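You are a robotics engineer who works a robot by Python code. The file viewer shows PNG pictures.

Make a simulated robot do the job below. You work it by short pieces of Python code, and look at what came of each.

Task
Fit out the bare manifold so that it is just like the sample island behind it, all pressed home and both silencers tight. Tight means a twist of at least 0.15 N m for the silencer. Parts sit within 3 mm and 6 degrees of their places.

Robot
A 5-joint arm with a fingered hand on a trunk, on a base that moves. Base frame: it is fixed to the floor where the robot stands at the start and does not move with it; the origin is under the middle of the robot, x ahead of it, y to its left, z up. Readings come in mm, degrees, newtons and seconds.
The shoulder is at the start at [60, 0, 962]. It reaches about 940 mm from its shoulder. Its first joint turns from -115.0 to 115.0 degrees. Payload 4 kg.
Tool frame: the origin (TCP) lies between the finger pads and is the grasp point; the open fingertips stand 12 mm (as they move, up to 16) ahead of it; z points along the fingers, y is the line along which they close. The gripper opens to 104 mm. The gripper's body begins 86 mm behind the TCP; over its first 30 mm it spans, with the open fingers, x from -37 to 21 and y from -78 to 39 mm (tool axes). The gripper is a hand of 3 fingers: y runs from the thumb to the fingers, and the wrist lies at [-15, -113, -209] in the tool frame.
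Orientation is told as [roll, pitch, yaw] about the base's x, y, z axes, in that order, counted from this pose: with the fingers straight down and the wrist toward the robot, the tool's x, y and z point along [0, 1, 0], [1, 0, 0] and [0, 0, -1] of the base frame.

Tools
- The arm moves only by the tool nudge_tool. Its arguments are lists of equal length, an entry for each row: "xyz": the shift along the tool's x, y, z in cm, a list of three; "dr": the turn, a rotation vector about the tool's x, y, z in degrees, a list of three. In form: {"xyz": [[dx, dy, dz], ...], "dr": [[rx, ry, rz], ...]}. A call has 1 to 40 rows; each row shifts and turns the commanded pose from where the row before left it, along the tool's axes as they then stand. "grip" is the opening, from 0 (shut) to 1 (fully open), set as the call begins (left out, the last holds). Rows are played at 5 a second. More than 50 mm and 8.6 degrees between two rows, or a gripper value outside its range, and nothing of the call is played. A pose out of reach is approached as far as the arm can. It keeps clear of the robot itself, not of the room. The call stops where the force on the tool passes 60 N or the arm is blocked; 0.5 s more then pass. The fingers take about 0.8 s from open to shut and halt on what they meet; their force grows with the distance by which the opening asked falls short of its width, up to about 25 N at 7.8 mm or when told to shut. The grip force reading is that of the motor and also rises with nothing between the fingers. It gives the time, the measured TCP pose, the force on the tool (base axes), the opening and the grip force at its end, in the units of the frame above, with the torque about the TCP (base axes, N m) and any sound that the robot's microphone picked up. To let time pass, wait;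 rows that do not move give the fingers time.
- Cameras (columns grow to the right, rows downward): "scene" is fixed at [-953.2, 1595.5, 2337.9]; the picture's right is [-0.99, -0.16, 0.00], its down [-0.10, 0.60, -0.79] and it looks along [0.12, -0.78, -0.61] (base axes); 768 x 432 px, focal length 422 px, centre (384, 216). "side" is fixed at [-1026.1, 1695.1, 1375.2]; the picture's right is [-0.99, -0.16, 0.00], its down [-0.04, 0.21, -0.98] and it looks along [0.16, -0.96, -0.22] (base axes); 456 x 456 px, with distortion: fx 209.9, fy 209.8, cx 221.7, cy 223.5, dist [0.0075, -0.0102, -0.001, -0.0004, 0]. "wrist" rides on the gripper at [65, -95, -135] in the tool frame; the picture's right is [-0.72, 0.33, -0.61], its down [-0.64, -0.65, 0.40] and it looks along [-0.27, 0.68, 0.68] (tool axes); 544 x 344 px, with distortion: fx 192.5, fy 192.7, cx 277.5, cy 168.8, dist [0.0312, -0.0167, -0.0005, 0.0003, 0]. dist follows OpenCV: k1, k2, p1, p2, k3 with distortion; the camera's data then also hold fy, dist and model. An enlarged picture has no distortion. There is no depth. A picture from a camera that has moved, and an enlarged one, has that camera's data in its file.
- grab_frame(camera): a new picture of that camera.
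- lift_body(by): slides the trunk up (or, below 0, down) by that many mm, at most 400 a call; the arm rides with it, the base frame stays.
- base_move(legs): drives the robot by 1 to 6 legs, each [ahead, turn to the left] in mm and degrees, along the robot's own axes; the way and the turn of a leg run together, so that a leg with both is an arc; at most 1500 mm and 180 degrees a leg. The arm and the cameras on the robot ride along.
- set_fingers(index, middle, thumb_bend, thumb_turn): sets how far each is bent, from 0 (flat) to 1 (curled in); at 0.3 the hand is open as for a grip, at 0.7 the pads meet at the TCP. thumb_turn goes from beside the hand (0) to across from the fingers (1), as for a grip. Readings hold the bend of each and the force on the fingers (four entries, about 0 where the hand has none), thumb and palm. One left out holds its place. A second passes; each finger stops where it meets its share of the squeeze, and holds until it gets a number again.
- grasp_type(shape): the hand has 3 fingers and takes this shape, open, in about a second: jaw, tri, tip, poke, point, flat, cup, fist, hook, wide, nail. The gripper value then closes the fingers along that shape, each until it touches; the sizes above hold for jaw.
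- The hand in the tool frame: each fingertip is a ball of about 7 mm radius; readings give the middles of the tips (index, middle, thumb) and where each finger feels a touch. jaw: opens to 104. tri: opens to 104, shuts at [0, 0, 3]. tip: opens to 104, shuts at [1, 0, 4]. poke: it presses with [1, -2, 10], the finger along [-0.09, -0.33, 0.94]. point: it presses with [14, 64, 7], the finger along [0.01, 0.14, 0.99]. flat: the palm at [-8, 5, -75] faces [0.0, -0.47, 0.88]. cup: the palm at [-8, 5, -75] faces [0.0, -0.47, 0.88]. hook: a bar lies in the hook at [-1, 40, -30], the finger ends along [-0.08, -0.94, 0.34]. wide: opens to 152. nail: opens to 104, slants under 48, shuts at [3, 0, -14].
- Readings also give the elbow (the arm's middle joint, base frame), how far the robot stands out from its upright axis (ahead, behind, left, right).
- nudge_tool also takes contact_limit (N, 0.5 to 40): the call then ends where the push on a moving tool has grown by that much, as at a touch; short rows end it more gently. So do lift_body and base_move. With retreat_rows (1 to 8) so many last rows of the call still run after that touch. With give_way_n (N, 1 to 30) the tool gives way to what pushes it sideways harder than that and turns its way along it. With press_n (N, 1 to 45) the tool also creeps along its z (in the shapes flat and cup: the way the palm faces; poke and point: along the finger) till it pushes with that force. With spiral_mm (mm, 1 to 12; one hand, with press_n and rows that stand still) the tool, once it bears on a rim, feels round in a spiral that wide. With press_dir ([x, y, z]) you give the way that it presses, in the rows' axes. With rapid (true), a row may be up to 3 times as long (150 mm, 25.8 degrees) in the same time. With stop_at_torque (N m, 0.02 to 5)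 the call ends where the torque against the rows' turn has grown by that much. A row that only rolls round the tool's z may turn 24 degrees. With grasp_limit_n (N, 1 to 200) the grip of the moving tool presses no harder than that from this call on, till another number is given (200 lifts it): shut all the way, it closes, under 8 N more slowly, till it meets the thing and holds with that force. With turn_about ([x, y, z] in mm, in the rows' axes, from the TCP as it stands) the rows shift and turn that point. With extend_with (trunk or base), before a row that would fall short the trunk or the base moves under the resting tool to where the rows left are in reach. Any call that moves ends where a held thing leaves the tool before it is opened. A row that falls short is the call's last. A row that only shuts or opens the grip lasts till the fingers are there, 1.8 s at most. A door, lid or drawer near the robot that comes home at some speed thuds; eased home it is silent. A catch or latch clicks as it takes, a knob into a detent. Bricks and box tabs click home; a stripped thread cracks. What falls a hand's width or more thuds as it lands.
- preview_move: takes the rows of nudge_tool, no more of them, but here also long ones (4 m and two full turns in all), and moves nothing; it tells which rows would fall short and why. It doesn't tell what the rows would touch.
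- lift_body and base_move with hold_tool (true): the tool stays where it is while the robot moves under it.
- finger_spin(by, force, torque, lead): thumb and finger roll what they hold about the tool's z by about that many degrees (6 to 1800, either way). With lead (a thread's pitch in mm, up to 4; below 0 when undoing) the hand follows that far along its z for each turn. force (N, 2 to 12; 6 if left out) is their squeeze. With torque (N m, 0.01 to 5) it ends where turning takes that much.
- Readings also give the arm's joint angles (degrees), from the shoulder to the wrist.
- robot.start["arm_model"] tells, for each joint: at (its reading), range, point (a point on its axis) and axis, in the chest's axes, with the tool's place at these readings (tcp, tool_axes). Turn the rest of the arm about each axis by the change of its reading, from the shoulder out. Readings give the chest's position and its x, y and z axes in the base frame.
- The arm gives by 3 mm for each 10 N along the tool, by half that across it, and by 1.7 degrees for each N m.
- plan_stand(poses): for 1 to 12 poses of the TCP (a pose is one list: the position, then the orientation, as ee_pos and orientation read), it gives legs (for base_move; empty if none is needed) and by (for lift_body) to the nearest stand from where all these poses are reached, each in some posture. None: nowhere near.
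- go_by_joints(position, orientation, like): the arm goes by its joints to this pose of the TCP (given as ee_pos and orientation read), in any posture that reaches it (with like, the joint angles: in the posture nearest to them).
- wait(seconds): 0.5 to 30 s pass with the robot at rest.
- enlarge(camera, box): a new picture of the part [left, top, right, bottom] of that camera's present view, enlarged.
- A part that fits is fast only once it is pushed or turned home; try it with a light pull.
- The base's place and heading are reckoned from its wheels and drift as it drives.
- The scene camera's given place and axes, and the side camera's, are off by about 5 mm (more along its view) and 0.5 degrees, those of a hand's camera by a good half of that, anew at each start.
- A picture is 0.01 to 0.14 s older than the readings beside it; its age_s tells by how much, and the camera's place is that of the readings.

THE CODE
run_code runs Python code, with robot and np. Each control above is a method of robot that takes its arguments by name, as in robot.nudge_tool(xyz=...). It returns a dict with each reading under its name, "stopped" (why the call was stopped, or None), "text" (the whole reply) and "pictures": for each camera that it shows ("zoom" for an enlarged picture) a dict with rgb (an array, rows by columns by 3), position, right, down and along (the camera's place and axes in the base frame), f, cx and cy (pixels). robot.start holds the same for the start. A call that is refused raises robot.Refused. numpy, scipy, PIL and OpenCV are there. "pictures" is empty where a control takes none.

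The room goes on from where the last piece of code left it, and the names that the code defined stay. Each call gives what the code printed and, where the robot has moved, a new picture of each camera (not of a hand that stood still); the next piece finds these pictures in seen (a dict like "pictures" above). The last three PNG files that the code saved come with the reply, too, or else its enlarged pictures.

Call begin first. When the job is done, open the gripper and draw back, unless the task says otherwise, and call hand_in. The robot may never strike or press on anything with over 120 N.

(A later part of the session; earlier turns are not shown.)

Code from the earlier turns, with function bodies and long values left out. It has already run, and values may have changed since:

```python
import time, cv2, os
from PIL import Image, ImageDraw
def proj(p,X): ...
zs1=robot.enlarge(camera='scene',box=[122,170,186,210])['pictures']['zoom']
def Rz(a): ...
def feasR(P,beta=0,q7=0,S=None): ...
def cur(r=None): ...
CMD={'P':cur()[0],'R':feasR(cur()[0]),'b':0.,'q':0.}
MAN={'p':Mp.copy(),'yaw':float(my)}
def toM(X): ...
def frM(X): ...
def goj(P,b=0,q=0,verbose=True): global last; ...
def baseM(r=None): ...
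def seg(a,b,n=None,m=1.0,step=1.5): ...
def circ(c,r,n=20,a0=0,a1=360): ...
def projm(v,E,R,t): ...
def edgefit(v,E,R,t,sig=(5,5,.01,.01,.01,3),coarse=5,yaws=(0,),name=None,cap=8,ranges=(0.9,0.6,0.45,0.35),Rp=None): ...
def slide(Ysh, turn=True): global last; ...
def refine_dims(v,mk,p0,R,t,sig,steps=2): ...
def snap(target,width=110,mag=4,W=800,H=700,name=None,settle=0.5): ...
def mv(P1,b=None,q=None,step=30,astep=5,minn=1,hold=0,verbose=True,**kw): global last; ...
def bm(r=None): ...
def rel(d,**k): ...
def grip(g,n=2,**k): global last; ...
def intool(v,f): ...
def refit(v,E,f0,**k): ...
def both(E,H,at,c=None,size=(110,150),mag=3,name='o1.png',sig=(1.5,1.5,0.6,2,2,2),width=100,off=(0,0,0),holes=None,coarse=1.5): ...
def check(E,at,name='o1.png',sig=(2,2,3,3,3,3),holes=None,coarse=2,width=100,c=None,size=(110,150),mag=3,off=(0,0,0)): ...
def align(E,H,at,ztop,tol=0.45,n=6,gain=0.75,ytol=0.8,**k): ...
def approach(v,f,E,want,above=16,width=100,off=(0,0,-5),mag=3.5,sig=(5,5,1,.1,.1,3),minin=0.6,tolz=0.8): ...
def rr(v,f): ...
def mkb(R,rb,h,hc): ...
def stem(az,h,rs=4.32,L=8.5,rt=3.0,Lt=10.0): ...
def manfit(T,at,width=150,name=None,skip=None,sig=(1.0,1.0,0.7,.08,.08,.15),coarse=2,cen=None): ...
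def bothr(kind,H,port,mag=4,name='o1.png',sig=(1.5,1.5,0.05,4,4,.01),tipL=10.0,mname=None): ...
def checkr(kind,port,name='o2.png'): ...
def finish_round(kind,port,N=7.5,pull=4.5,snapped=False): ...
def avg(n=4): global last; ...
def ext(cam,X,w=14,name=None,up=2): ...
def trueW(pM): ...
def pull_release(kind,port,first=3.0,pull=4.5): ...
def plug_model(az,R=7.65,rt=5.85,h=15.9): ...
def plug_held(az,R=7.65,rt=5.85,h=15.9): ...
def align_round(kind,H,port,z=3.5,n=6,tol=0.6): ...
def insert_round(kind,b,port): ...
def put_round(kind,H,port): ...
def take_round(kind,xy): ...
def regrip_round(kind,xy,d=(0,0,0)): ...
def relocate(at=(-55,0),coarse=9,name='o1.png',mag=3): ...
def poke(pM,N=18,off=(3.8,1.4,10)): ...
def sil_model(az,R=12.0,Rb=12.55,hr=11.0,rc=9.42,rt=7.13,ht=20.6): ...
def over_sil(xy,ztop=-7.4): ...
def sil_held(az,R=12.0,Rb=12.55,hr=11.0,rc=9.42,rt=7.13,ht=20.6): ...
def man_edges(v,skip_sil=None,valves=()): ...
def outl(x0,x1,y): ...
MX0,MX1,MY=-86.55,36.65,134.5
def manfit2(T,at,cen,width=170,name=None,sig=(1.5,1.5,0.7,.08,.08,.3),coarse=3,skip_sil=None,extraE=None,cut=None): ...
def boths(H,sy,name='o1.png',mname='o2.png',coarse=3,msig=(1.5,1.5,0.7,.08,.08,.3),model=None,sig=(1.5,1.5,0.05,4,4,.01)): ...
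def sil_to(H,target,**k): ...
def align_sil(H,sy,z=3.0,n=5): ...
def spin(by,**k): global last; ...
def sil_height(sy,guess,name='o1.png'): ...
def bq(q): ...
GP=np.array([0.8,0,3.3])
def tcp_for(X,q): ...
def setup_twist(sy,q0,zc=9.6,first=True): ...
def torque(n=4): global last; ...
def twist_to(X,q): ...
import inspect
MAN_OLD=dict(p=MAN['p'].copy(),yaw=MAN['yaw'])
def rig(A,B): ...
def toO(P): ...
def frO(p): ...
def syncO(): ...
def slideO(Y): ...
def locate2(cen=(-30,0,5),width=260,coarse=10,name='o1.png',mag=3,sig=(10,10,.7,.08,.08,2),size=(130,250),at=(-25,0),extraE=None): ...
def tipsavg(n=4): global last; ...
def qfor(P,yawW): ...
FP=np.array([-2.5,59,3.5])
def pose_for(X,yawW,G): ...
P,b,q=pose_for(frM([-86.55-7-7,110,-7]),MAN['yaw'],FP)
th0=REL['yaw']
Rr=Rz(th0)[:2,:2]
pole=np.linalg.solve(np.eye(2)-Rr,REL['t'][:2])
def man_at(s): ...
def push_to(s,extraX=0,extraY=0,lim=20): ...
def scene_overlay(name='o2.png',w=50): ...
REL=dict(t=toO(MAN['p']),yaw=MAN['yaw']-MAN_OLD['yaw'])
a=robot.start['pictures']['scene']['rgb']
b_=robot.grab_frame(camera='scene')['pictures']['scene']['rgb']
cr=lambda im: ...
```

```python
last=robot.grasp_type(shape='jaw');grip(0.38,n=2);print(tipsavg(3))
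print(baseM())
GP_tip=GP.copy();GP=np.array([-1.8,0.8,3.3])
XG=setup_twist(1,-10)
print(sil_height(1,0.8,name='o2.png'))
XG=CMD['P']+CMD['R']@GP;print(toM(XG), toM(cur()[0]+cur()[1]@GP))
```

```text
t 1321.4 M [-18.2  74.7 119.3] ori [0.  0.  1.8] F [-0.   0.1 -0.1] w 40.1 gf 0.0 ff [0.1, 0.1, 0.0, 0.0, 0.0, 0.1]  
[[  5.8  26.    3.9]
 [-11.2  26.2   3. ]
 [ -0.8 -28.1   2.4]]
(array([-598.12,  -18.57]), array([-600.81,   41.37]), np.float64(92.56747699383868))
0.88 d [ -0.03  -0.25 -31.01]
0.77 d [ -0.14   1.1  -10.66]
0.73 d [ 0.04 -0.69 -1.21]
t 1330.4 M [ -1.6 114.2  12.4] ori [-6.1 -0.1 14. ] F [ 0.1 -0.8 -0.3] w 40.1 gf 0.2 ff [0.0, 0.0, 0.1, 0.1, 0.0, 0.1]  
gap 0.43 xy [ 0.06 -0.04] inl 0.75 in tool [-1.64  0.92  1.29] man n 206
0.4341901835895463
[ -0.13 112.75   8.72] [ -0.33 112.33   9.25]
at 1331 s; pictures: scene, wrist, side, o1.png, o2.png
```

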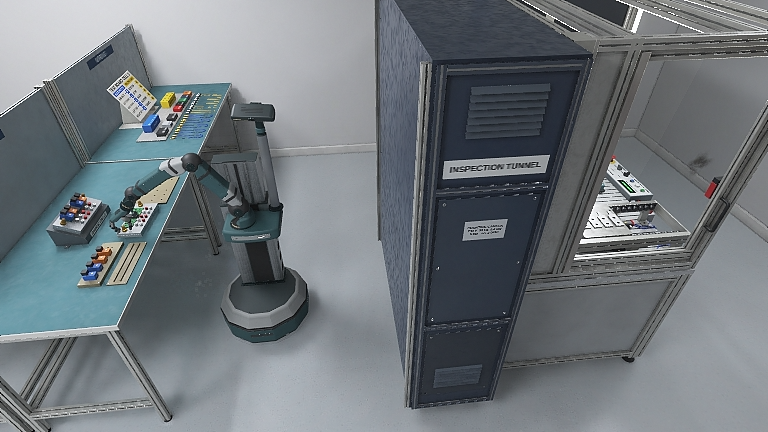

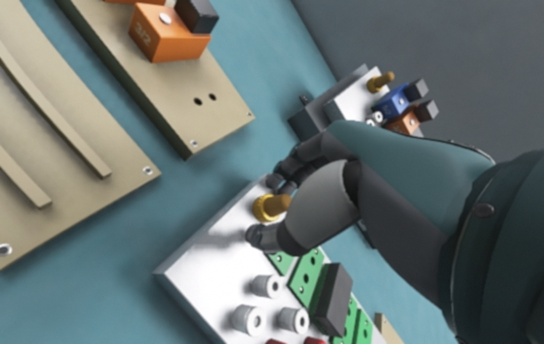

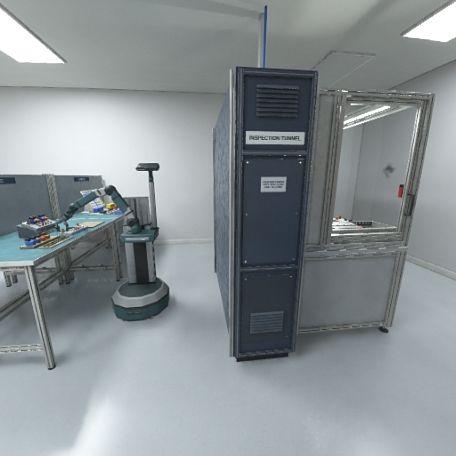

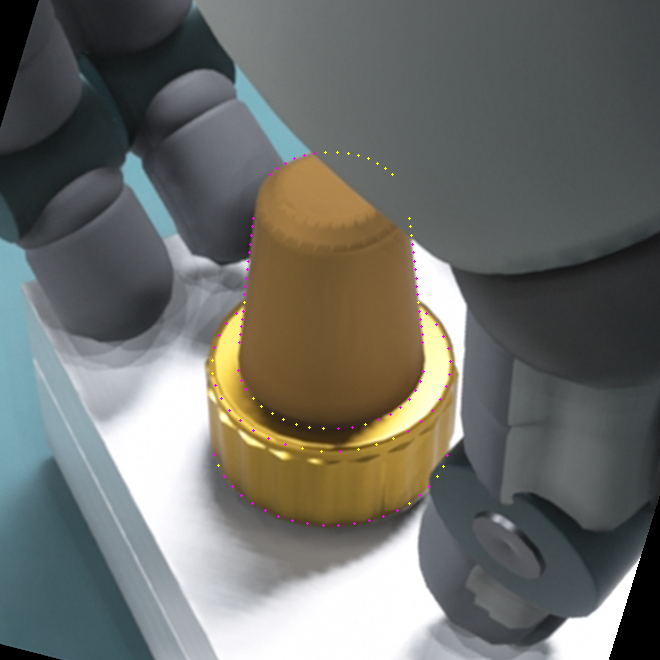

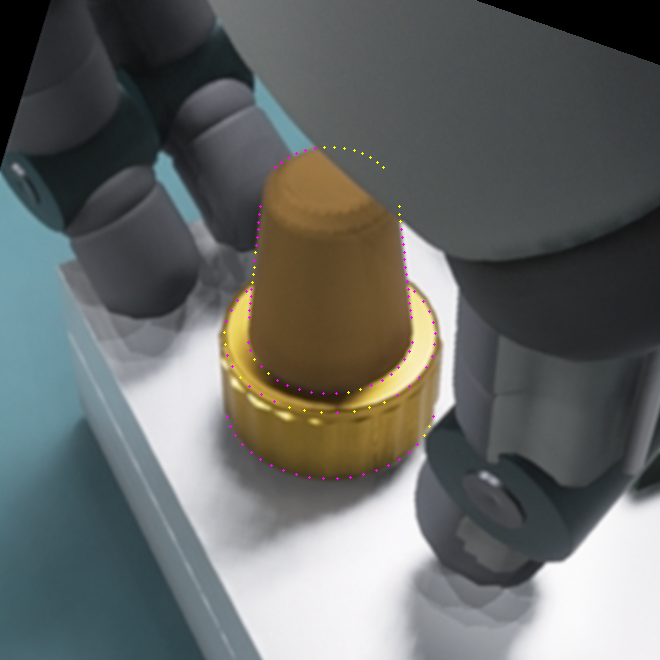

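```python
grip(0.0,n=8,grasp_limit_n=18)
def tq(n=2):
    Mz,F=torque(n);print('     tips',last['fingertips'],'ff',last['finger forces']);return Mz,F
Mz,F=tq()
for q in (-7,-4,-1,2,5,8,11):
    twist_to(XG,q);Mz,F=tq()
    tp=np.array(last['fingertips'])
    if Mz>0.21 or np.abs(F).max()>10 or abs(tp[2,0])>4: break
grip(0.38,n=4,grasp_limit_n=200)
Mz,F=tq()
```

```text
t 1333.8 M [ -1.9 114.8  12.2] ori [-6.1 -0.1 14. ] F [1.1 0.9 0. ] w 18.4 gf 18.2 ff [8.6, 7.0, 0.0, 0.0, 14.1, 0.0]  {'touch': [[3.6, 10.5, 3.8], [-9.7, 12.7, 4.2], [-1.7, -11.1, 2.9]]}
q -10.0 yaw 14.0 Mz 0.010 Mxy [-0.02 -0.01] F [ 1.5  2.2 -0.1] ff 8.6 14.1 tips [7.5, 13.3, 3.9] [0.5, -15.8, 2.2] touch [[3.9, 10.8, 3.9], [-10.3, 11.4, 4.3], [-1.1, -10.6, 2.9]]
     tips [[7.5, 13.3, 3.9], [-11.6, 16.2, 3.5], [0.5, -15.8, 2.2]] ff [8.6, 6.9, 0.0, 0.0, 14.1, 0.1]
q -7.0 yaw 11.6 Mz 0.045 Mxy [0.03 0.02] F [2.3 2.3 0.3] ff 11.0 13.4 tips [6.9, 14.3, 2.8] [0.3, -15.2, 2.2] touch [[3.0, 11.3, 3.7], [-9.2, 11.7, 2.7], [-1.5, -11.2, 2.7]]
     tips [[6.9, 14.3, 2.8], [-11.5, 16.6, 4.3], [0.3, -15.2, 2.2]] ff [11.0, 8.7, 0.0, 0.0, 13.4, 0.1]
q -4.0 yaw 9.3 Mz 0.080 Mxy [ 0.01 -0.05] F [1.9 0.2 0.7] ff 11.4 13.0 tips [5.0, 13.8, 4.2] [0.3, -15.2, 2.2] touch [[2.9, 10.7, 3.7], [-8.9, 12.7, 3.0], [-1.4, -10.6, 1.1]]
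     tips [[5.0, 13.8, 4.2], [-10.4, 16.0, 3.0], [0.3, -15.2, 2.2]] ff [11.4, 8.3, 0.0, 0.0, 13.0, 0.0]
q -1.0 yaw 6.5 Mz 0.120 Mxy [-0.03 -0.01] F [1.6 0.4 0.5] ff 10.5 13.2 tips [7.6, 13.9, 2.8] [0.3, -15.2, 2.2] touch [[4.3, 9.6, 2.9], [-9.0, 12.3, 3.2], [-0.8, -11.0, 1.5]]
     tips [[7.6, 13.9, 2.8], [-10.3, 16.5, 1.9], [0.3, -15.2, 2.2]] ff [10.5, 8.4, 0.0, 0.0, 13.2, 0.0]
q 2.0 yaw 4.1 Mz 0.160 Mxy [-0.02 -0.04] F [3.7 0.4 0.2] ff 10.9 13.0 tips [7.6, 13.9, 2.8] [0.6, -16.1, 1.2] touch [[4.4, 9.5, 3.0], [-9.8, 11.8, 2.9], [0.6, -10.2, 1.7]]
     tips [[7.6, 13.9, 2.8], [-9.9, 17.3, 2.7], [0.6, -16.1, 1.2]] ff [10.9, 9.6, 0.0, 0.0, 13.0, 0.0]
q 5.0 yaw 1.5 Mz 0.110 Mxy [-0.06 -0.05] F [3.4 3.6 0.7] ff 9.1 11.8 tips [7.0, 12.7, 2.6] [4.4, -13.4, 1.6] touch [[4.1, 8.5, 3.6], [-8.4, 11.5, 2.8], [1.8, -9.0, 1.5]]
     tips [[7.0, 12.7, 2.6], [-9.9, 17.3, 2.7], [4.4, -13.4, 1.6]] ff [9.1, 9.3, 0.1, 0.1, 11.8, 0.1]
t 1347.2 M [ -1.2 117.9  13.8] ori [ 3.  -0.1  1.5] F [0.3 0.6 0.3] w 38.8 gf 0.0 ff [0.0, 0.0, 0.1, 0.0, 0.0, 0.1]  
q 5.0 yaw 1.5 Mz 0.030 Mxy [0.   0.02] F [ 0.2  0.4 -0.1] ff 0.1 0.0 tips [6.4, 26.9, 3.7] [-0.4, -27.9, 3.4] touch None
     tips [[6.4, 26.9, 3.7], [-11.1, 26.6, 3.7], [-0.4, -27.9, 3.4]] ff [0.1, 0.0, 0.0, 0.0, 0.0, 0.1]
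at 1348 s; pictures: scene, wrist, side
```

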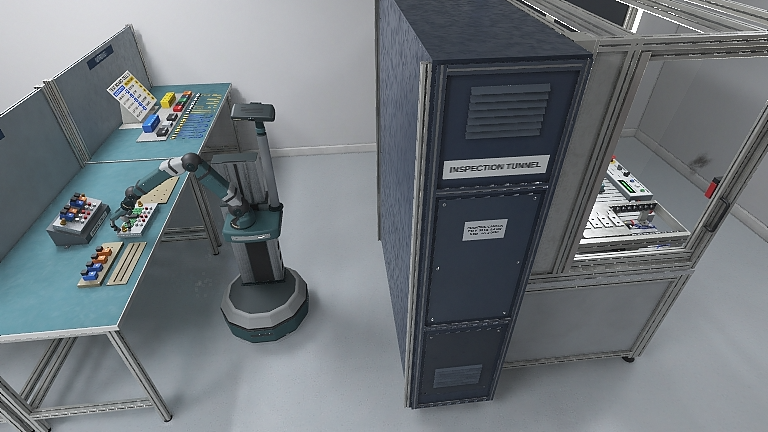

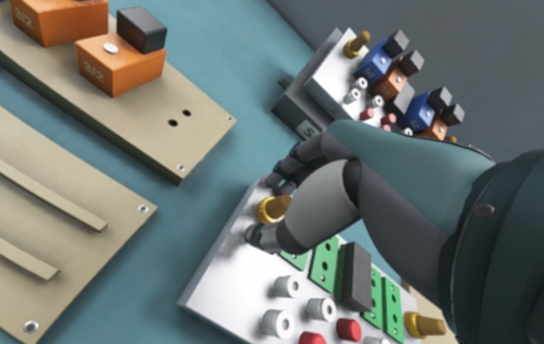

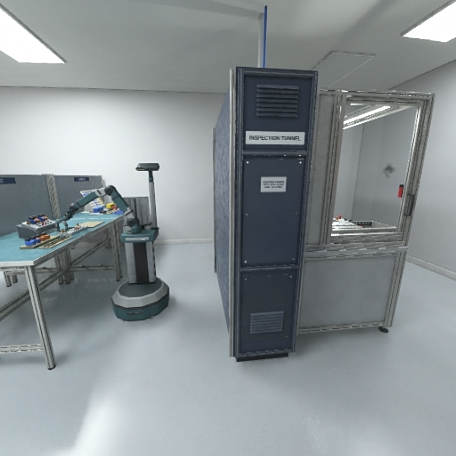

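```python
rel([0,0,42],step=10)
XG=setup_twist(1,-10)
print(sil_height(1,0.6,name='o2.png'))
XG=CMD['P']+CMD['R']@GP
X0=cur()[0]+cur()[1]@GP;print(toM(XG),toM(X0))
grip(0.0,n=8,grasp_limit_n=200)
Mz,F=tq()
Xc=XG.copy();Rm=Rz(MAN['yaw']);log=[]
for q in (-7,-4,-1,2,5,8,11):
    e=(cur()[0]+cur()[1]@GP)-X0;e[2]=0
    Xc=Xc-0.8*e+Rm@np.array([0,-0.4,0])
    twist_to(Xc,q);Mz,F=tq(2);print('     err',(((cur()[0]+cur()[1]@GP)-X0)@Rm).round(1))
    tp=np.array(last['fingertips'])
    if abs(tp[2,0])>3.5 or np.abs(F).max()>10: break
    if Mz>0.22:
        Mz,F=tq(2)
        if Mz>0.2: break
grip(0.38,n=4,grasp_limit_n=200)
Mz,F=tq(4)
```

```text
t 1349.5 M [ -2.3 117.   55.1] ori [2.9 0.1 1.6] F [ 0.5 -0.4 -0.9] w 38.7 gf 0.0 ff [0.0, 0.0, 0.0, 0.1, 0.1, 0.0]  
0.84 d [  0.04  -0.13 -30.67]
0.79 d [ -1.59   0.45 -11.08]
0.71 d [ 1.22 -0.17 -0.4 ]
t 1356.4 M [ -1.1 114.9  13.7] ori [-6.  0. 14.] F [-0.7  0.8  0.3] w 38.7 gf 0.0 ff [0.0, 0.0, 0.1, 0.1, 0.0, 0.1]  
gap 0.48 xy [ 0.07 -0.04] inl 0.75 in tool [-2.09  1.02  1.5 ] man n 203
0.48491752620633477
[ -0.33 112.75   9.45] [ -0.03 112.97  10.65]
t 1359.3 M [ -2.1 116.4  11.7] ori [-6.1 -0.1 14.1] F [0.9 0.8 0.3] w 15.2 gf 25.0 ff [14.2, 12.1, 0.0, 0.0, 20.5, 0.0]  {'touch': [[2.8, 11.0, 3.9], [-9.7, 11.7, 3.9], [-1.3, -11.3, 2.6]]}
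q -10.0 yaw 14.1 Mz 0.040 Mxy [ 0.01 -0.04] F [ 1.6  2.3 -0.4] ff 14.6 21.0 tips [5.3, 14.1, 3.6] [0.6, -15.5, 3.6] touch [[3.3, 10.7, 3.6], [-10.1, 12.0, 4.0], [-1.0, -10.3, 2.6]]
     tips [[5.3, 14.1, 3.6], [-10.6, 16.0, 5.2], [0.6, -15.5, 3.6]] ff [14.6, 12.3, 0.0, 0.0, 21.0, 0.0]
q -7.0 yaw 11.3 Mz 0.115 Mxy [-0.02 -0.04] F [0.  5.7 0.5] ff 15.8 21.7 tips [5.5, 14.1, 3.2] [0.0, -14.3, 2.9] touch [[3.3, 10.7, 4.4], [-10.8, 12.3, 3.8], [-0.6, -10.7, 3.3]]
     tips [[5.5, 14.1, 3.2], [-11.1, 15.7, 3.5], [0.0, -14.3, 2.9]] ff [15.8, 12.5, 0.0, 0.1, 21.7, 0.0]
     err [-0.7  1.5 -2.1]
q -4.0 yaw 8.9 Mz 0.155 Mxy [-0.01 -0.02] F [-1.2  9.5  1. ] ff 17.0 22.7 tips [6.6, 13.2, 2.9] [0.0, -14.3, 2.9] touch [[2.7, 11.4, 3.3], [-9.9, 11.9, 3.5], [-1.9, -11.3, 2.9]]
     tips [[6.6, 13.2, 2.9], [-11.1, 15.7, 3.5], [0.0, -14.3, 2.9]] ff [17.0, 12.5, 0.0, 0.1, 22.7, 0.0]
     err [-0.5  1.5 -2.1]
q -1.0 yaw 6.3 Mz 0.195 Mxy [-0.03 -0.04] F [-1.8 13.4  0.8] ff 17.3 23.4 tips [6.6, 13.2, 2.9] [0.1, -16.1, 2.5] touch [[4.2, 10.3, 2.8], [-9.9, 11.7, 4.2], [-2.3, -10.5, 3.1]]
     tips [[6.6, 13.2, 2.9], [-11.1, 15.7, 3.5], [0.1, -16.1, 2.5]] ff [17.3, 11.5, 0.0, 0.0, 23.4, 0.0]
     err [ 0.8  0.3 -1.3]
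t 1369.4 M [ -0.  114.6  12.3] ori [-0.5  0.1  6.1] F [0.  0.2 0.1] w 40.0 gf 0.1 ff [0.1, 0.1, 0.1, 0.1, 0.0, 0.1]  
q -1.0 yaw 6.1 Mz 0.013 Mxy [ 0.01 -0.02] F [ 0.1  0.1 -0.1] ff 0.1 0.0 tips [7.0, 26.9, 3.8] [0.2, -28.3, 2.7] touch None
     tips [[7.0, 26.9, 3.8], [-10.6, 27.5, 3.6], [0.2, -28.3, 2.7]] ff [0.1, 0.0, 0.0, 0.1, 0.0, 0.0]
at 1371 s; pictures: scene, wrist, side, o1.png, o2.png
```

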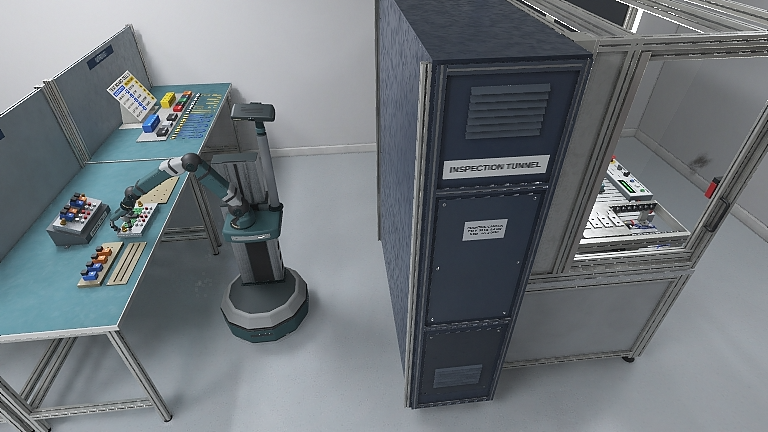

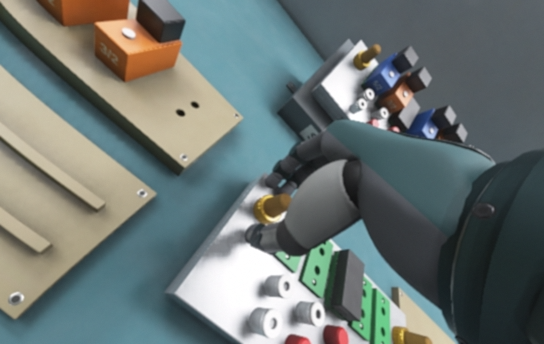

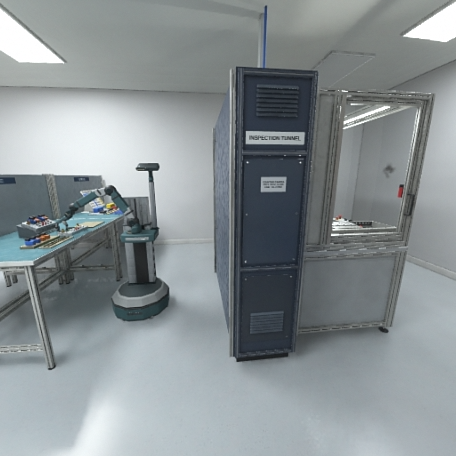

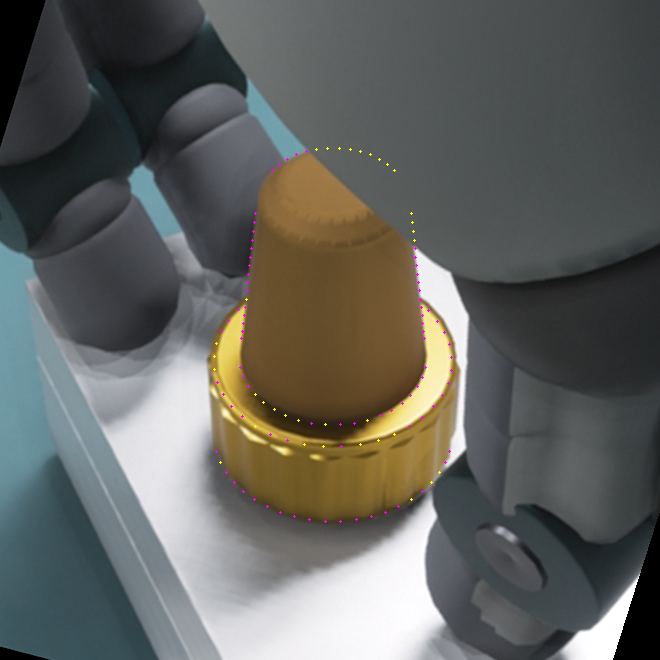

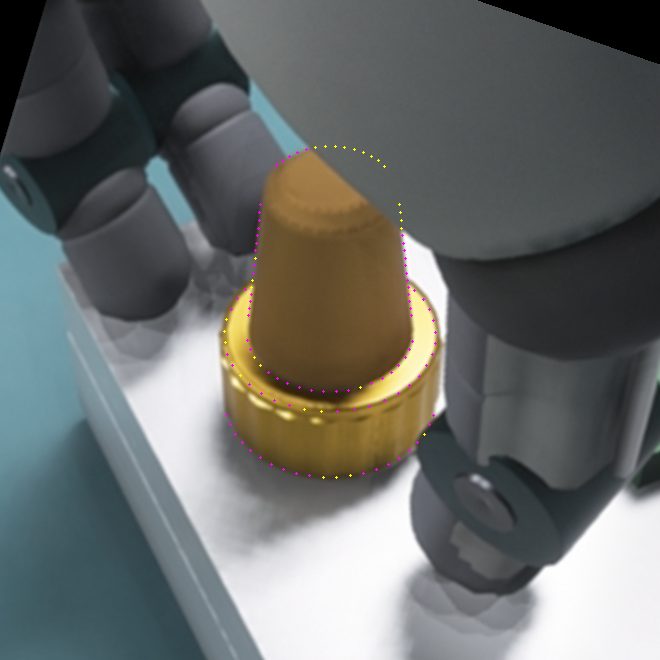

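```python
rel([0,0,42],step=10)
m=locate2(cen=(-30,60,5),width=190,size=(125,150),coarse=4,name=None,at=(0,112))
XG=setup_twist(1,-10)
Image.open('o1.png').save('o3.png')
XG=CMD['P']+CMD['R']@GP
grip(0.0,n=8,grasp_limit_n=200)
Mz,F=tq()
Xc=XG.copy();Rm=Rz(MAN['yaw'])
for q in (-6,-3,0,2,4,6,8):
    Xc=Xc+Rm@np.array([0.2*F[0],0.25*(F[1]-3),0])
    twist_to(Xc,q);Mz,F=tq(3)
    tp=np.array(last['fingertips'])
    if abs(tp[2,0])>3.5 or np.abs(F).max()>12: break
    if Mz>0.215: break
grip(0.38,n=4,grasp_limit_n=200)
Mz,F=tq(4)
rel([0,0,42],step=10)
```

```text
t 1372.9 M [  0.2 109.2  56.6] ori [-0.7  0.1  5.9] F [-0.1  0.   0.6] w 40.0 gf 0.1 ff [0.0, 0.0, 0.1, 0.0, 0.1, 0.1]  
loc [ 0.01 -0.04  0.77  0.    0.03  0.07] 196 0.08
0.88 d [ -0.28   0.04 -30.6 ]
0.77 d [ -0.31   1.3  -10.73]
0.71 d [-0.11 -0.47 -0.32]
t 1379.3 M [ -1.5 115.8  13.7] ori [-6.   0.2 13.9] F [-0.  -0.3 -0.3] w 40.0 gf 0.1 ff [0.0, 0.0, 0.0, 0.1, 0.0, 0.0]  
t 1382.0 M [ -1.5 116.1  13.6] ori [-6.   0.2 13.9] F [0.3 0.5 0. ] w 18.2 gf 17.6 ff [6.9, 6.7, 0.1, 0.1, 13.6, 0.1]  {'touch': [[3.7, 10.1, 2.5], [-10.0, 11.6, 3.9], [-0.3, -11.0, 2.3]]}
q -10.0 yaw 13.9 Mz 0.005 Mxy [-0.    0.01] F [-0.3  1.4 -0. ] ff 6.9 13.5 tips [6.6, 13.6, 3.5] [0.2, -15.9, 2.1] touch [[3.6, 9.9, 2.7], [-10.0, 11.5, 3.5], [-0.9, -10.5, 2.4]]
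     tips [[6.6, 13.6, 3.5], [-11.3, 15.2, 4.3], [0.2, -15.9, 2.1]] ff [6.9, 6.7, 0.1, 0.0, 13.5, 0.0]
q -6.0 yaw 10.9 Mz 0.060 Mxy [ 0.01 -0.01] F [-0.1  3.   0.2] ff 13.5 20.3 tips [6.2, 13.4, 2.9] [-0.5, -16.2, 2.2] touch [[3.0, 9.6, 3.8], [-9.6, 12.0, 3.7], [-2.1, -11.2, 3.1]]
     tips [[6.2, 13.4, 2.9], [-10.3, 16.1, 4.2], [-0.5, -16.2, 2.2]] ff [13.5, 12.1, 0.0, 0.0, 20.3, 0.0]
q -3.0 yaw 8.1 Mz 0.120 Mxy [-0.04 -0.04] F [-0.5 -0.7  0. ] ff 9.7 20.3 tips [8.3, 12.1, 2.2] [0.4, -14.5, 2.0] touch [[4.8, 9.1, 2.6], [-9.9, 11.7, 4.3], [-1.9, -10.8, 1.5]]
     tips [[8.3, 12.1, 2.2], [-10.1, 16.8, 3.8], [0.4, -14.5, 2.0]] ff [9.7, 11.5, 0.0, 0.1, 20.3, 0.1]
q 0.0 yaw 5.8 Mz 0.240 Mxy [-0.03 -0.04] F [0.6 2.9 0.2] ff 16.7 18.9 tips [6.0, 12.1, 3.4] [1.5, -15.2, 1.6] touch [[3.2, 10.5, 3.6], [-9.8, 12.1, 4.2], [-0.5, -11.6, 2.0]]
     tips [[6.0, 12.1, 3.4], [-10.1, 16.8, 3.8], [1.5, -15.2, 1.6]] ff [16.7, 12.6, 0.1, 0.1, 18.9, 0.0]
t 1392.8 M [ -2.2 117.5  11.9] ori [-0.3  0.   5.8] F [2.7 2.4 0.3] w 41.1 gf 0.0 ff [0.0, 0.1, 0.0, 0.0, 0.0, 0.0]  
q 0.0 yaw 5.8 Mz -0.003 Mxy [-0.    0.01] F [ 0.1  0.1 -0.2] ff 0.0 0.0 tips [6.7, 27.0, 4.1] [-0.9, -27.5, 2.6] touch None
     tips [[6.7, 27.0, 4.1], [-11.2, 27.0, 4.0], [-0.9, -27.5, 2.6]] ff [0.0, 0.0, 0.1, 0.0, 0.0, 0.0]
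t 1396.3 M [  0.1 112.9  55.1] ori [-0.3  0.   5.5] F [ 0.5 -0.3 -0.1] w 41.1 gf 0.0 ff [0.0, 0.0, 0.0, 0.0, 0.2, 0.0]
at 1396 s; pictures: scene, wrist, side, o1.png, o3.png
```

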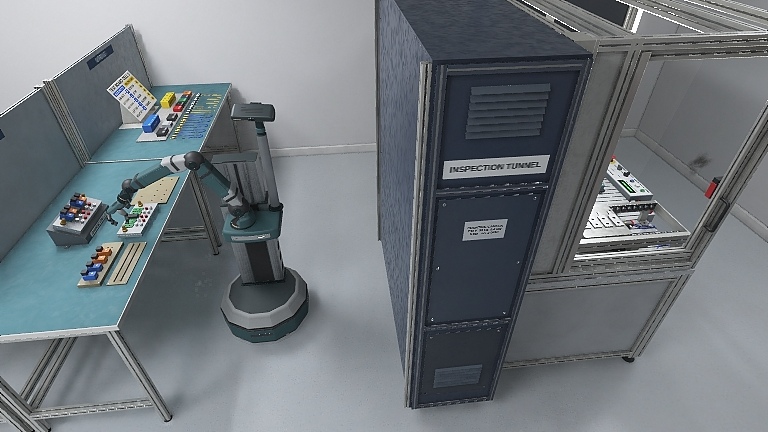

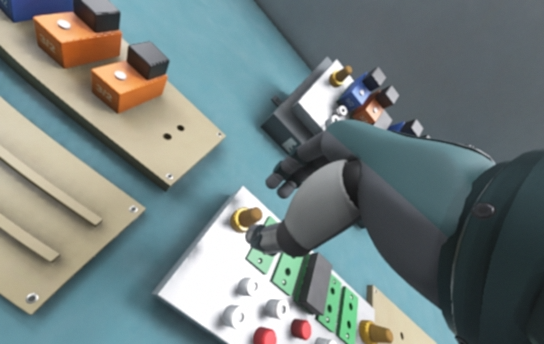

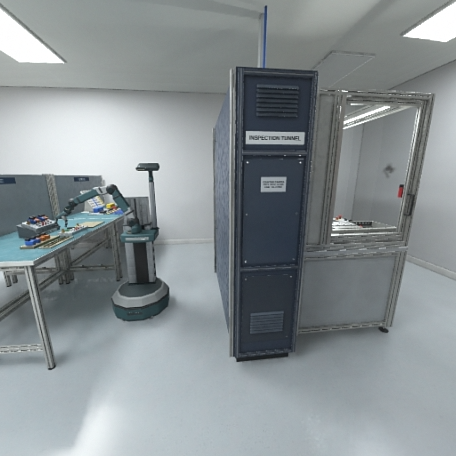

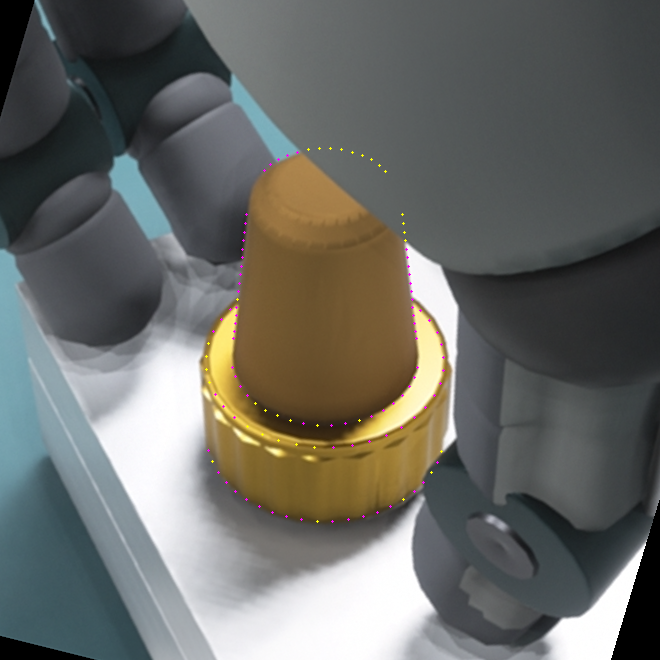

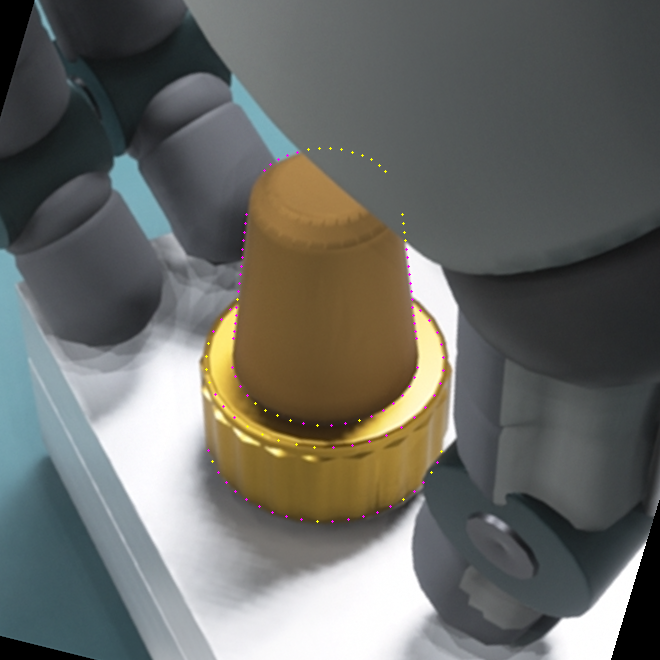

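```python
goj(frM([-20,90,130]),0,0,verbose=False)
m=locate2(coarse=4,name=None);REL=dict(t=toO(MAN['p']),yaw=MAN['yaw']-MAN_OLD['yaw']);print(REL)
FRAME='M'
def use(fr):
    global FRAME
    if fr==FRAME: return
    if fr=='O':
        y=MAN['yaw']-REL['yaw'];MAN.update(p=MAN['p']-Rz(y)@REL['t'],yaw=y)
    else:
        MAN.update(p=MAN['p']+Rz(MAN['yaw'])@REL['t'],yaw=MAN['yaw']+REL['yaw'])
    FRAME=fr
use('O')
grip(0.75,n=1)
slide(269.5+1.8-15,turn=False)
goj(frM([36.3,271.3,75]),0,0,verbose=False);bm()
v=snap(frM([36.3,269.5,15]),110,4,900,800,name='o1.png')
```

```text
loc [-0.93  0.02  0.02 -0.08 -0.02  0.13] 346 0.10
{'t': array([ -5.72, -16.  ,   0.  ]), 'yaw': -1.8747659774532437}
t 1398.6 M [-20.9  74.4 129.7] ori [-0.1  0.   1.1] F [ 0.  -0.2  0. ] w 77.1 gf 0.0 ff [0.1, 0.0, 0.1, 0.0, 0.0, 0.0]  
slide -> (array([-604.9 ,  194.41]), array([-605.5 ,  254.41]), np.float64(90.57245058401976)) None
t 1402.3 M [ 36.3 271.9  74.7] ori [-0.2  0.   0.5] F [-0.1 -0.9 -0.3] w 77.2 gf 0.0 ff [0.0, 0.1, 0.0, 0.0, 0.1, 0.0]
at 1403 s; pictures: scene, wrist, side, o1.png
```

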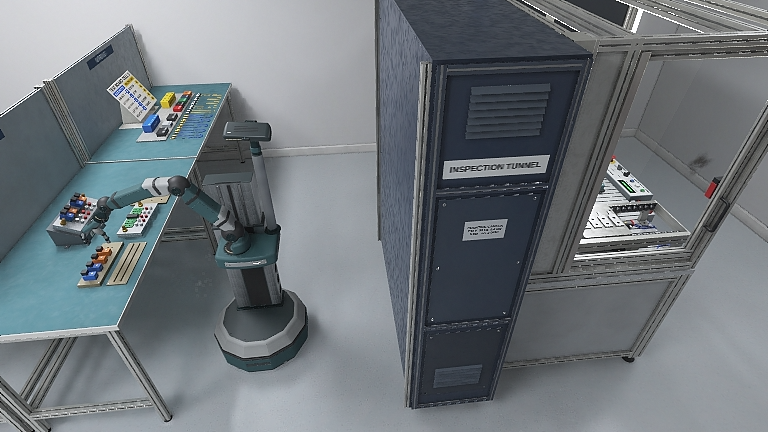

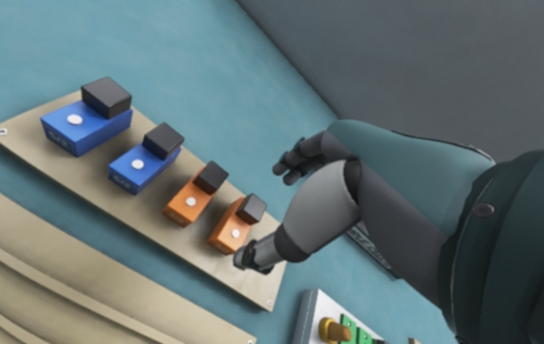

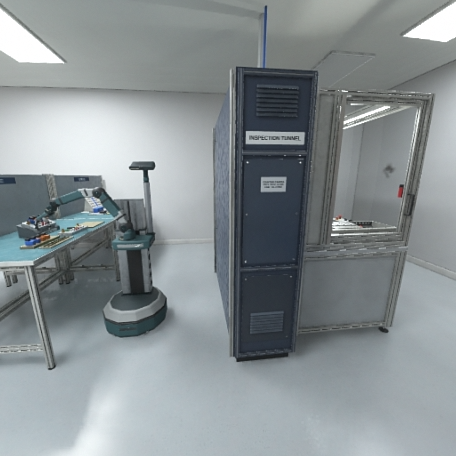

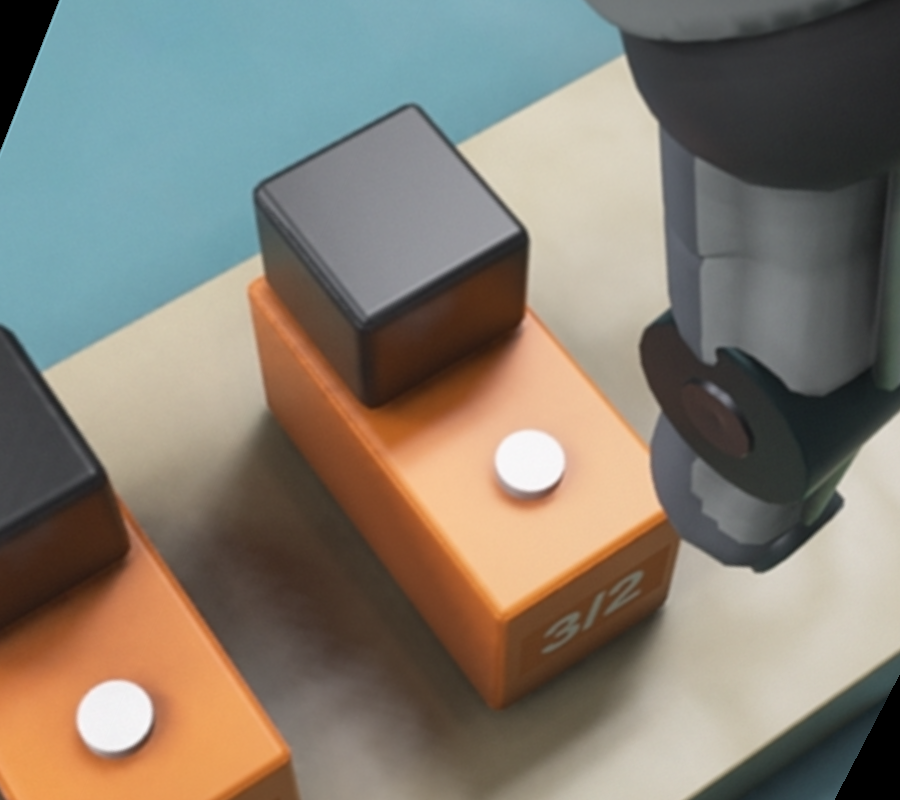

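```python
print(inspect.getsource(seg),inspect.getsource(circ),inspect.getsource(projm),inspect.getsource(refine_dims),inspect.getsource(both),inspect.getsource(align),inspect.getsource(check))
va=v
rel([-5,22,-22],step=10)
vb=snap(frM([36.3,269.5,15]),110,4,900,800,name='o2.png')
def valve_model(p,full=True):
    hx,hy,h,c0,c1,cy,ch,bx,br,bh=p
    E=[seg((-hx,-hy,0),(c0-3,-hy,0),n=22,m=1.5),seg((hx,hy,0),(hx,hy,-h),n=16,m=2),seg((-hx,-hy,0),(-hx,-hy,-h),n=16,m=2),
       seg((-hx,-hy,-h),(-hx,hy,-h),n=16,m=2),seg((-hx,hy,-h),(hx,hy,-h),n=26,m=2),
       seg((c1,-cy,ch),(c1,cy,ch),n=16,m=2),seg((c0,-cy,ch),(c1,-cy,ch),n=16,m=2),seg((c1,cy,ch),(c1,cy,0),n=12,m=2),seg((c0,-cy,ch),(c0,-cy,0),n=12,m=2),
       seg((c0,-cy,0),(c0,cy,0),n=12,m=2),seg((c0,cy,0),(c1,cy,0),n=12,m=2),circ((bx,0,bh),br,24)]
    return np.vstack(E)
VP=np.array([27.7,13.7,29,3,26,11.5,21.5,-14,4,3])
fa_=edgefit(va,valve_model(VP),Rz(MAN['yaw']),frM([36.3,269.5,16.5]),sig=(8,8,1,.1,.1,3),coarse=6,name='o1.png');print(toM(fa_['t']),fa_['inl'],fa_['x'])
fb_=edgefit(vb,valve_model(VP),fa_['R'],fa_['t'],sig=(8,8,1,.1,.1,3),coarse=3,name='o2.png');print(toM(fb_['t']),fb_['inl'],fb_['x'])
```

```text
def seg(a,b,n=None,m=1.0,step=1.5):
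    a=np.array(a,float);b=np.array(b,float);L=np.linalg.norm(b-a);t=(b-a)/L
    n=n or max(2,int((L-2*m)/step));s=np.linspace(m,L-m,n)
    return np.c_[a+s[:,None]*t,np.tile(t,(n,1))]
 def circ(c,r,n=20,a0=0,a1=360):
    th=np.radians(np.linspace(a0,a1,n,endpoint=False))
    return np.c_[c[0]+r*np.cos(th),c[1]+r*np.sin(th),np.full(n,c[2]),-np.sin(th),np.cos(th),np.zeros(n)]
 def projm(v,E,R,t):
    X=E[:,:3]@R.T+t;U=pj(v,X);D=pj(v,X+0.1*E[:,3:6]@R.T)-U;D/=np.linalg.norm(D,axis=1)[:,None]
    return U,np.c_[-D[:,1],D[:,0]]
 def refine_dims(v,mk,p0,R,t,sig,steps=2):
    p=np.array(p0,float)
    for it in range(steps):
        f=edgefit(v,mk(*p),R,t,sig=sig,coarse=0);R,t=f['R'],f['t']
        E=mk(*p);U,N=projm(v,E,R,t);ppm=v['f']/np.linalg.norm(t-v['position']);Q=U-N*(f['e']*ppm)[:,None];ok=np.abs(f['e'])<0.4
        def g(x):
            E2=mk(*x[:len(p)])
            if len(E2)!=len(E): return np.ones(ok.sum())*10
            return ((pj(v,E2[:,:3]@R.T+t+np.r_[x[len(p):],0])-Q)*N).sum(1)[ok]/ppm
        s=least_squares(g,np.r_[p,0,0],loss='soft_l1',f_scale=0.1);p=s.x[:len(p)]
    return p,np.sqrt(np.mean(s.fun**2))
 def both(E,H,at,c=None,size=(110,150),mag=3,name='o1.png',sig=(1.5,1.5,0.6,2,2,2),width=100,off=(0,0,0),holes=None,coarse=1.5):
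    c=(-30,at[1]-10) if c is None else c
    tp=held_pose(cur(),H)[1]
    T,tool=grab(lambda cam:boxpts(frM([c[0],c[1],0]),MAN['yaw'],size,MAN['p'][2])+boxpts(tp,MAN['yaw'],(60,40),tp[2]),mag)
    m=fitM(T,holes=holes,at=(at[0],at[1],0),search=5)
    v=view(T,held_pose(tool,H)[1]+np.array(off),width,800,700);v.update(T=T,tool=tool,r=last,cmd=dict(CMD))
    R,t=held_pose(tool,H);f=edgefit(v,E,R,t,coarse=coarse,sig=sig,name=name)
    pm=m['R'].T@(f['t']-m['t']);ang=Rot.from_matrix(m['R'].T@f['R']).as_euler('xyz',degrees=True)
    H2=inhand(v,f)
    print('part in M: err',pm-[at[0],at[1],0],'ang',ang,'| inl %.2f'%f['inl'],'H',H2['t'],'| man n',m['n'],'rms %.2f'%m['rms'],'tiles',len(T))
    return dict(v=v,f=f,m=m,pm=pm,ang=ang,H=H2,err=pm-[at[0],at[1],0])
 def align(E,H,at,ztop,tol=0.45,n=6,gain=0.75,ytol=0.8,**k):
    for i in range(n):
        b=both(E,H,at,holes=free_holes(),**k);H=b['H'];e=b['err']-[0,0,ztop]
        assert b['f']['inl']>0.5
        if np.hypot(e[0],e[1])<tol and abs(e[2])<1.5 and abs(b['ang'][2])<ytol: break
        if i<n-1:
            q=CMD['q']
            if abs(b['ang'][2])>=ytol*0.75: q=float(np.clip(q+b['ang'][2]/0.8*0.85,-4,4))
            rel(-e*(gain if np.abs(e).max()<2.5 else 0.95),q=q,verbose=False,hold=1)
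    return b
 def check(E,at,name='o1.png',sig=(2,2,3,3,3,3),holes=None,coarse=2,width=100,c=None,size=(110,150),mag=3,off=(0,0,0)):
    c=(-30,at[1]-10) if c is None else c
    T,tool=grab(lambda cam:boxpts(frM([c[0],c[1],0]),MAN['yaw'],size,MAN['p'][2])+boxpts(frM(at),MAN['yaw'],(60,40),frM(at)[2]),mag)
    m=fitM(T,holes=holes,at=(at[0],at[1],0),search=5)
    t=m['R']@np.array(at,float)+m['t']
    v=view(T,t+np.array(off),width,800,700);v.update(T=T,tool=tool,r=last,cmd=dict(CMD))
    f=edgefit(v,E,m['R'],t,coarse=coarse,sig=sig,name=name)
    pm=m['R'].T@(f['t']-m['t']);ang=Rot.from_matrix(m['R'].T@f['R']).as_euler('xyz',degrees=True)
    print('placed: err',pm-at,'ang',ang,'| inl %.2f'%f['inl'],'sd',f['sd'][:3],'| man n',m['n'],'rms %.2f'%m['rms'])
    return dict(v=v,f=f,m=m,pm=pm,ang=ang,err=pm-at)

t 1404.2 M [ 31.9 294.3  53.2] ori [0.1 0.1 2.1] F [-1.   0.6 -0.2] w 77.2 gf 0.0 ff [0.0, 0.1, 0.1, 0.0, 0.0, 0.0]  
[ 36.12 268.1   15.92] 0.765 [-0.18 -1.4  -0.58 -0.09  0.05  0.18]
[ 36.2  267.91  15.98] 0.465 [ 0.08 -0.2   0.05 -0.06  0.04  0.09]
at 1405 s; pictures: scene, wrist, side, o1.png, o2.png
```

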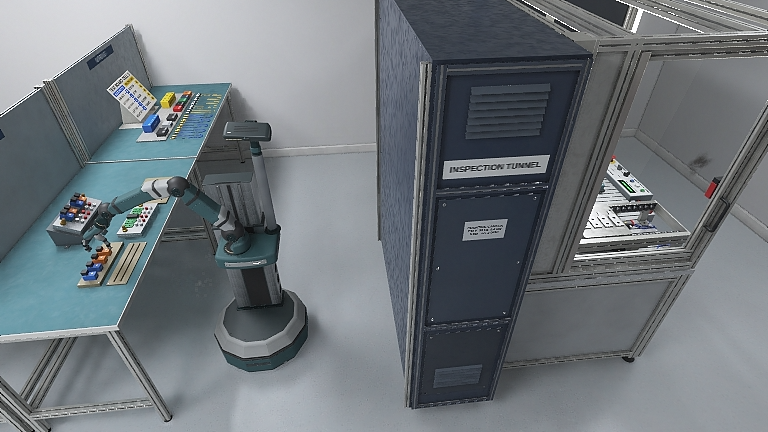

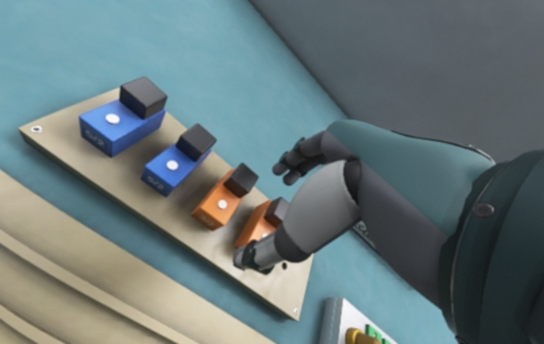

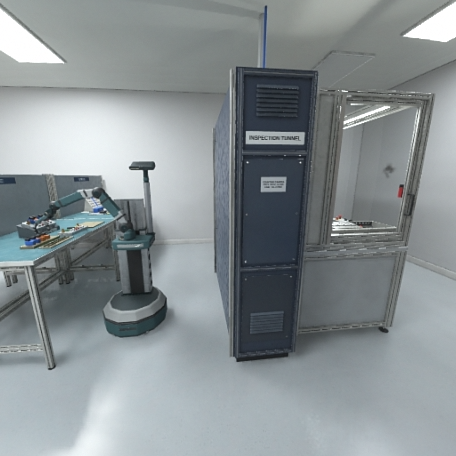

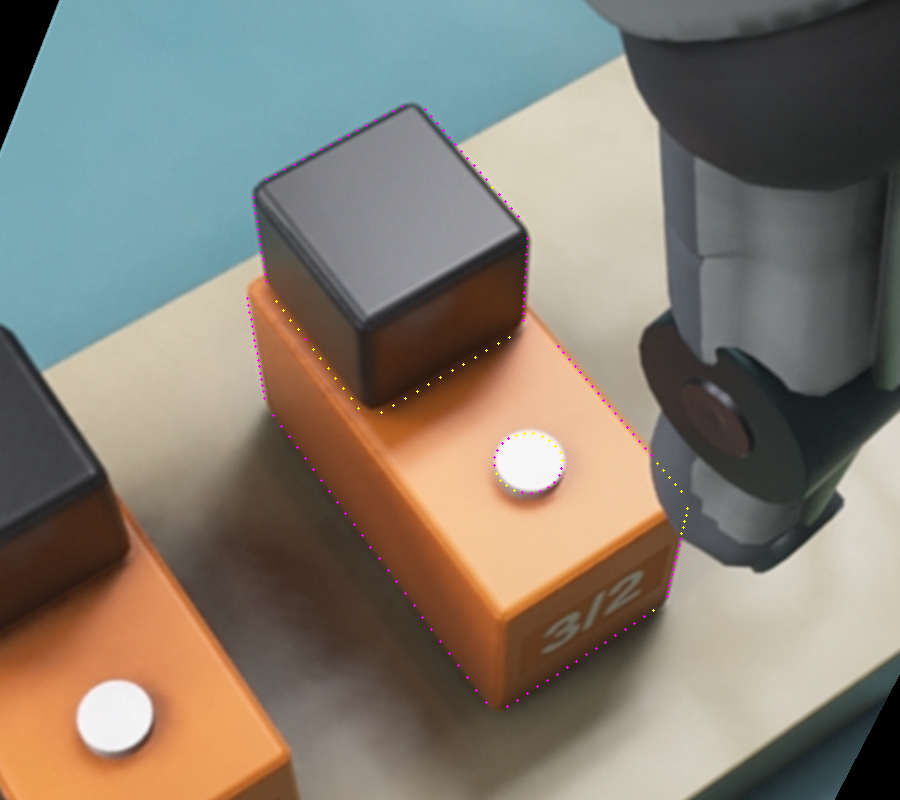

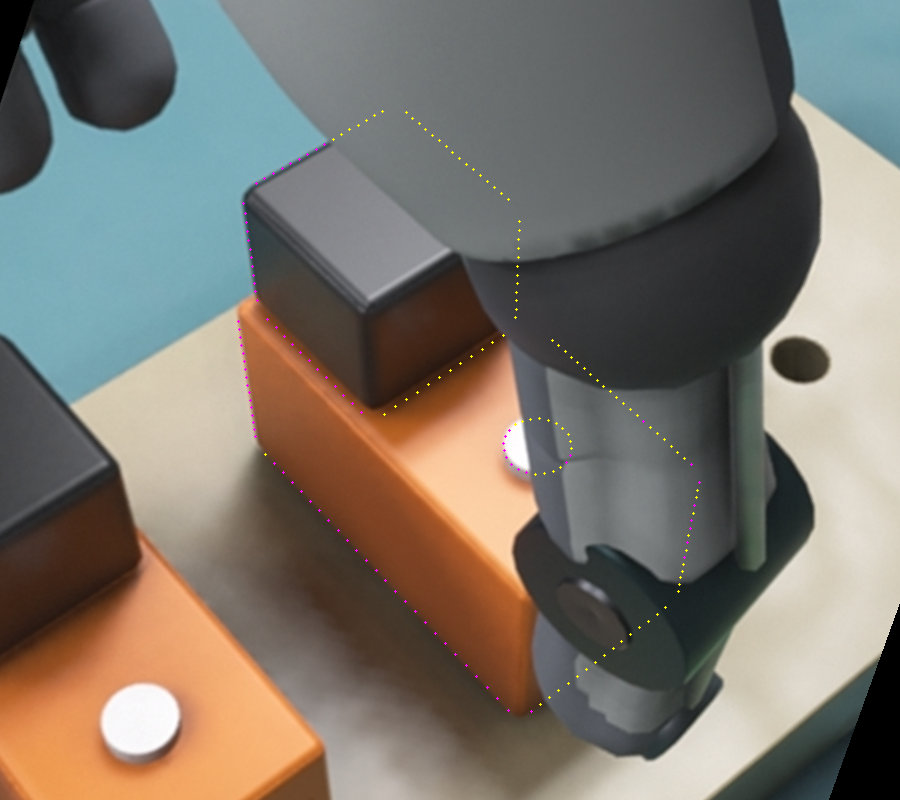

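```python
def valve_model(inner=True):
    hx,hy,h,c0,c1,cy,ch,bx,br,bh=VP
    E=[seg((-hx,-hy,0),(c0-3,-hy,0),n=22,m=1.5),seg((hx,hy,0),(hx,hy,-h),n=20,m=2),seg((-hx,-hy,0),(-hx,-hy,-h),n=16,m=2),
       seg((-hx,-hy,-h),(-hx,hy,-h),n=18,m=2),seg((-hx,hy,-h),(hx,hy,-h),n=32,m=2),
       seg((c1,-cy,ch),(c1,cy,ch),n=16,m=2),seg((c0,-cy,ch),(c1,-cy,ch),n=16,m=2),seg((c1,cy,ch),(c1,cy,0),n=14,m=2),seg((c0,-cy,ch),(c0,-cy,0),n=12,m=2),
       seg((c0,-cy,0.6),(c0,cy,0.6),n=12,m=2),seg((c0,cy,0.5),(c1,cy,0.5),n=12,m=2),circ((bx,0,bh),br,24)]
    return np.vstack(E)
VM=valve_model()
fa_=edgefit(va,VM,fa_['R'],fa_['t'],sig=(8,8,1,.1,.1,3),coarse=2);print(toM(fa_['t']),fa_['inl'])
WANT=np.array([-1.8,0,-2.7])
goj(fa_['t']+Rz(MAN['yaw'])@[0,1.8,45],0,0,verbose=False)
v=snap(fa_['t']+[0,0,-3],110,3.5);f=refit(v,VM,fa_,coarse=3,sig=(5,5,1,.1,.1,3));print(f['inl'],intool(v,f))
v,f=approach(v,f,VM,WANT,above=16,width=110,off=(0,0,-3),minin=0.35)
bm()
```

```text
[ 36.19 268.06  15.84] 0.7429906542056075
0.7523364485981309 (array([-1.24,  0.54, 45.29]), np.float64(-0.22269480374382766))
0.61 (array([-2.95,  0.14, 13.95]), np.float64(-0.07249184802682151))
t 1409.2 M [ 36.3 269.4  12. ] ori [0. 0. 0.] F [-0.4  0.7  0.5] w 77.2 gf 0.1 ff [0.0, 0.0, 0.0, 0.0, 0.0, 0.0]  
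0.55 (array([-1.14,  0.22, -4.5 ]), np.float64(0.10437539015541475))
0.55 (array([-0.94, -0.27, -3.92]), np.float64(0.09309039078363668))
t 1410.8 M [ 36.3 270.   13.7] ori [0. 0. 0.] F [ 0.1 -0.1 -0.2] w 77.2 gf 0.1 ff [0.0, 0.0, 0.1, 0.1, 0.0, 0.1]
at 1411 s; pictures: scene, wrist, side, o1.png
```

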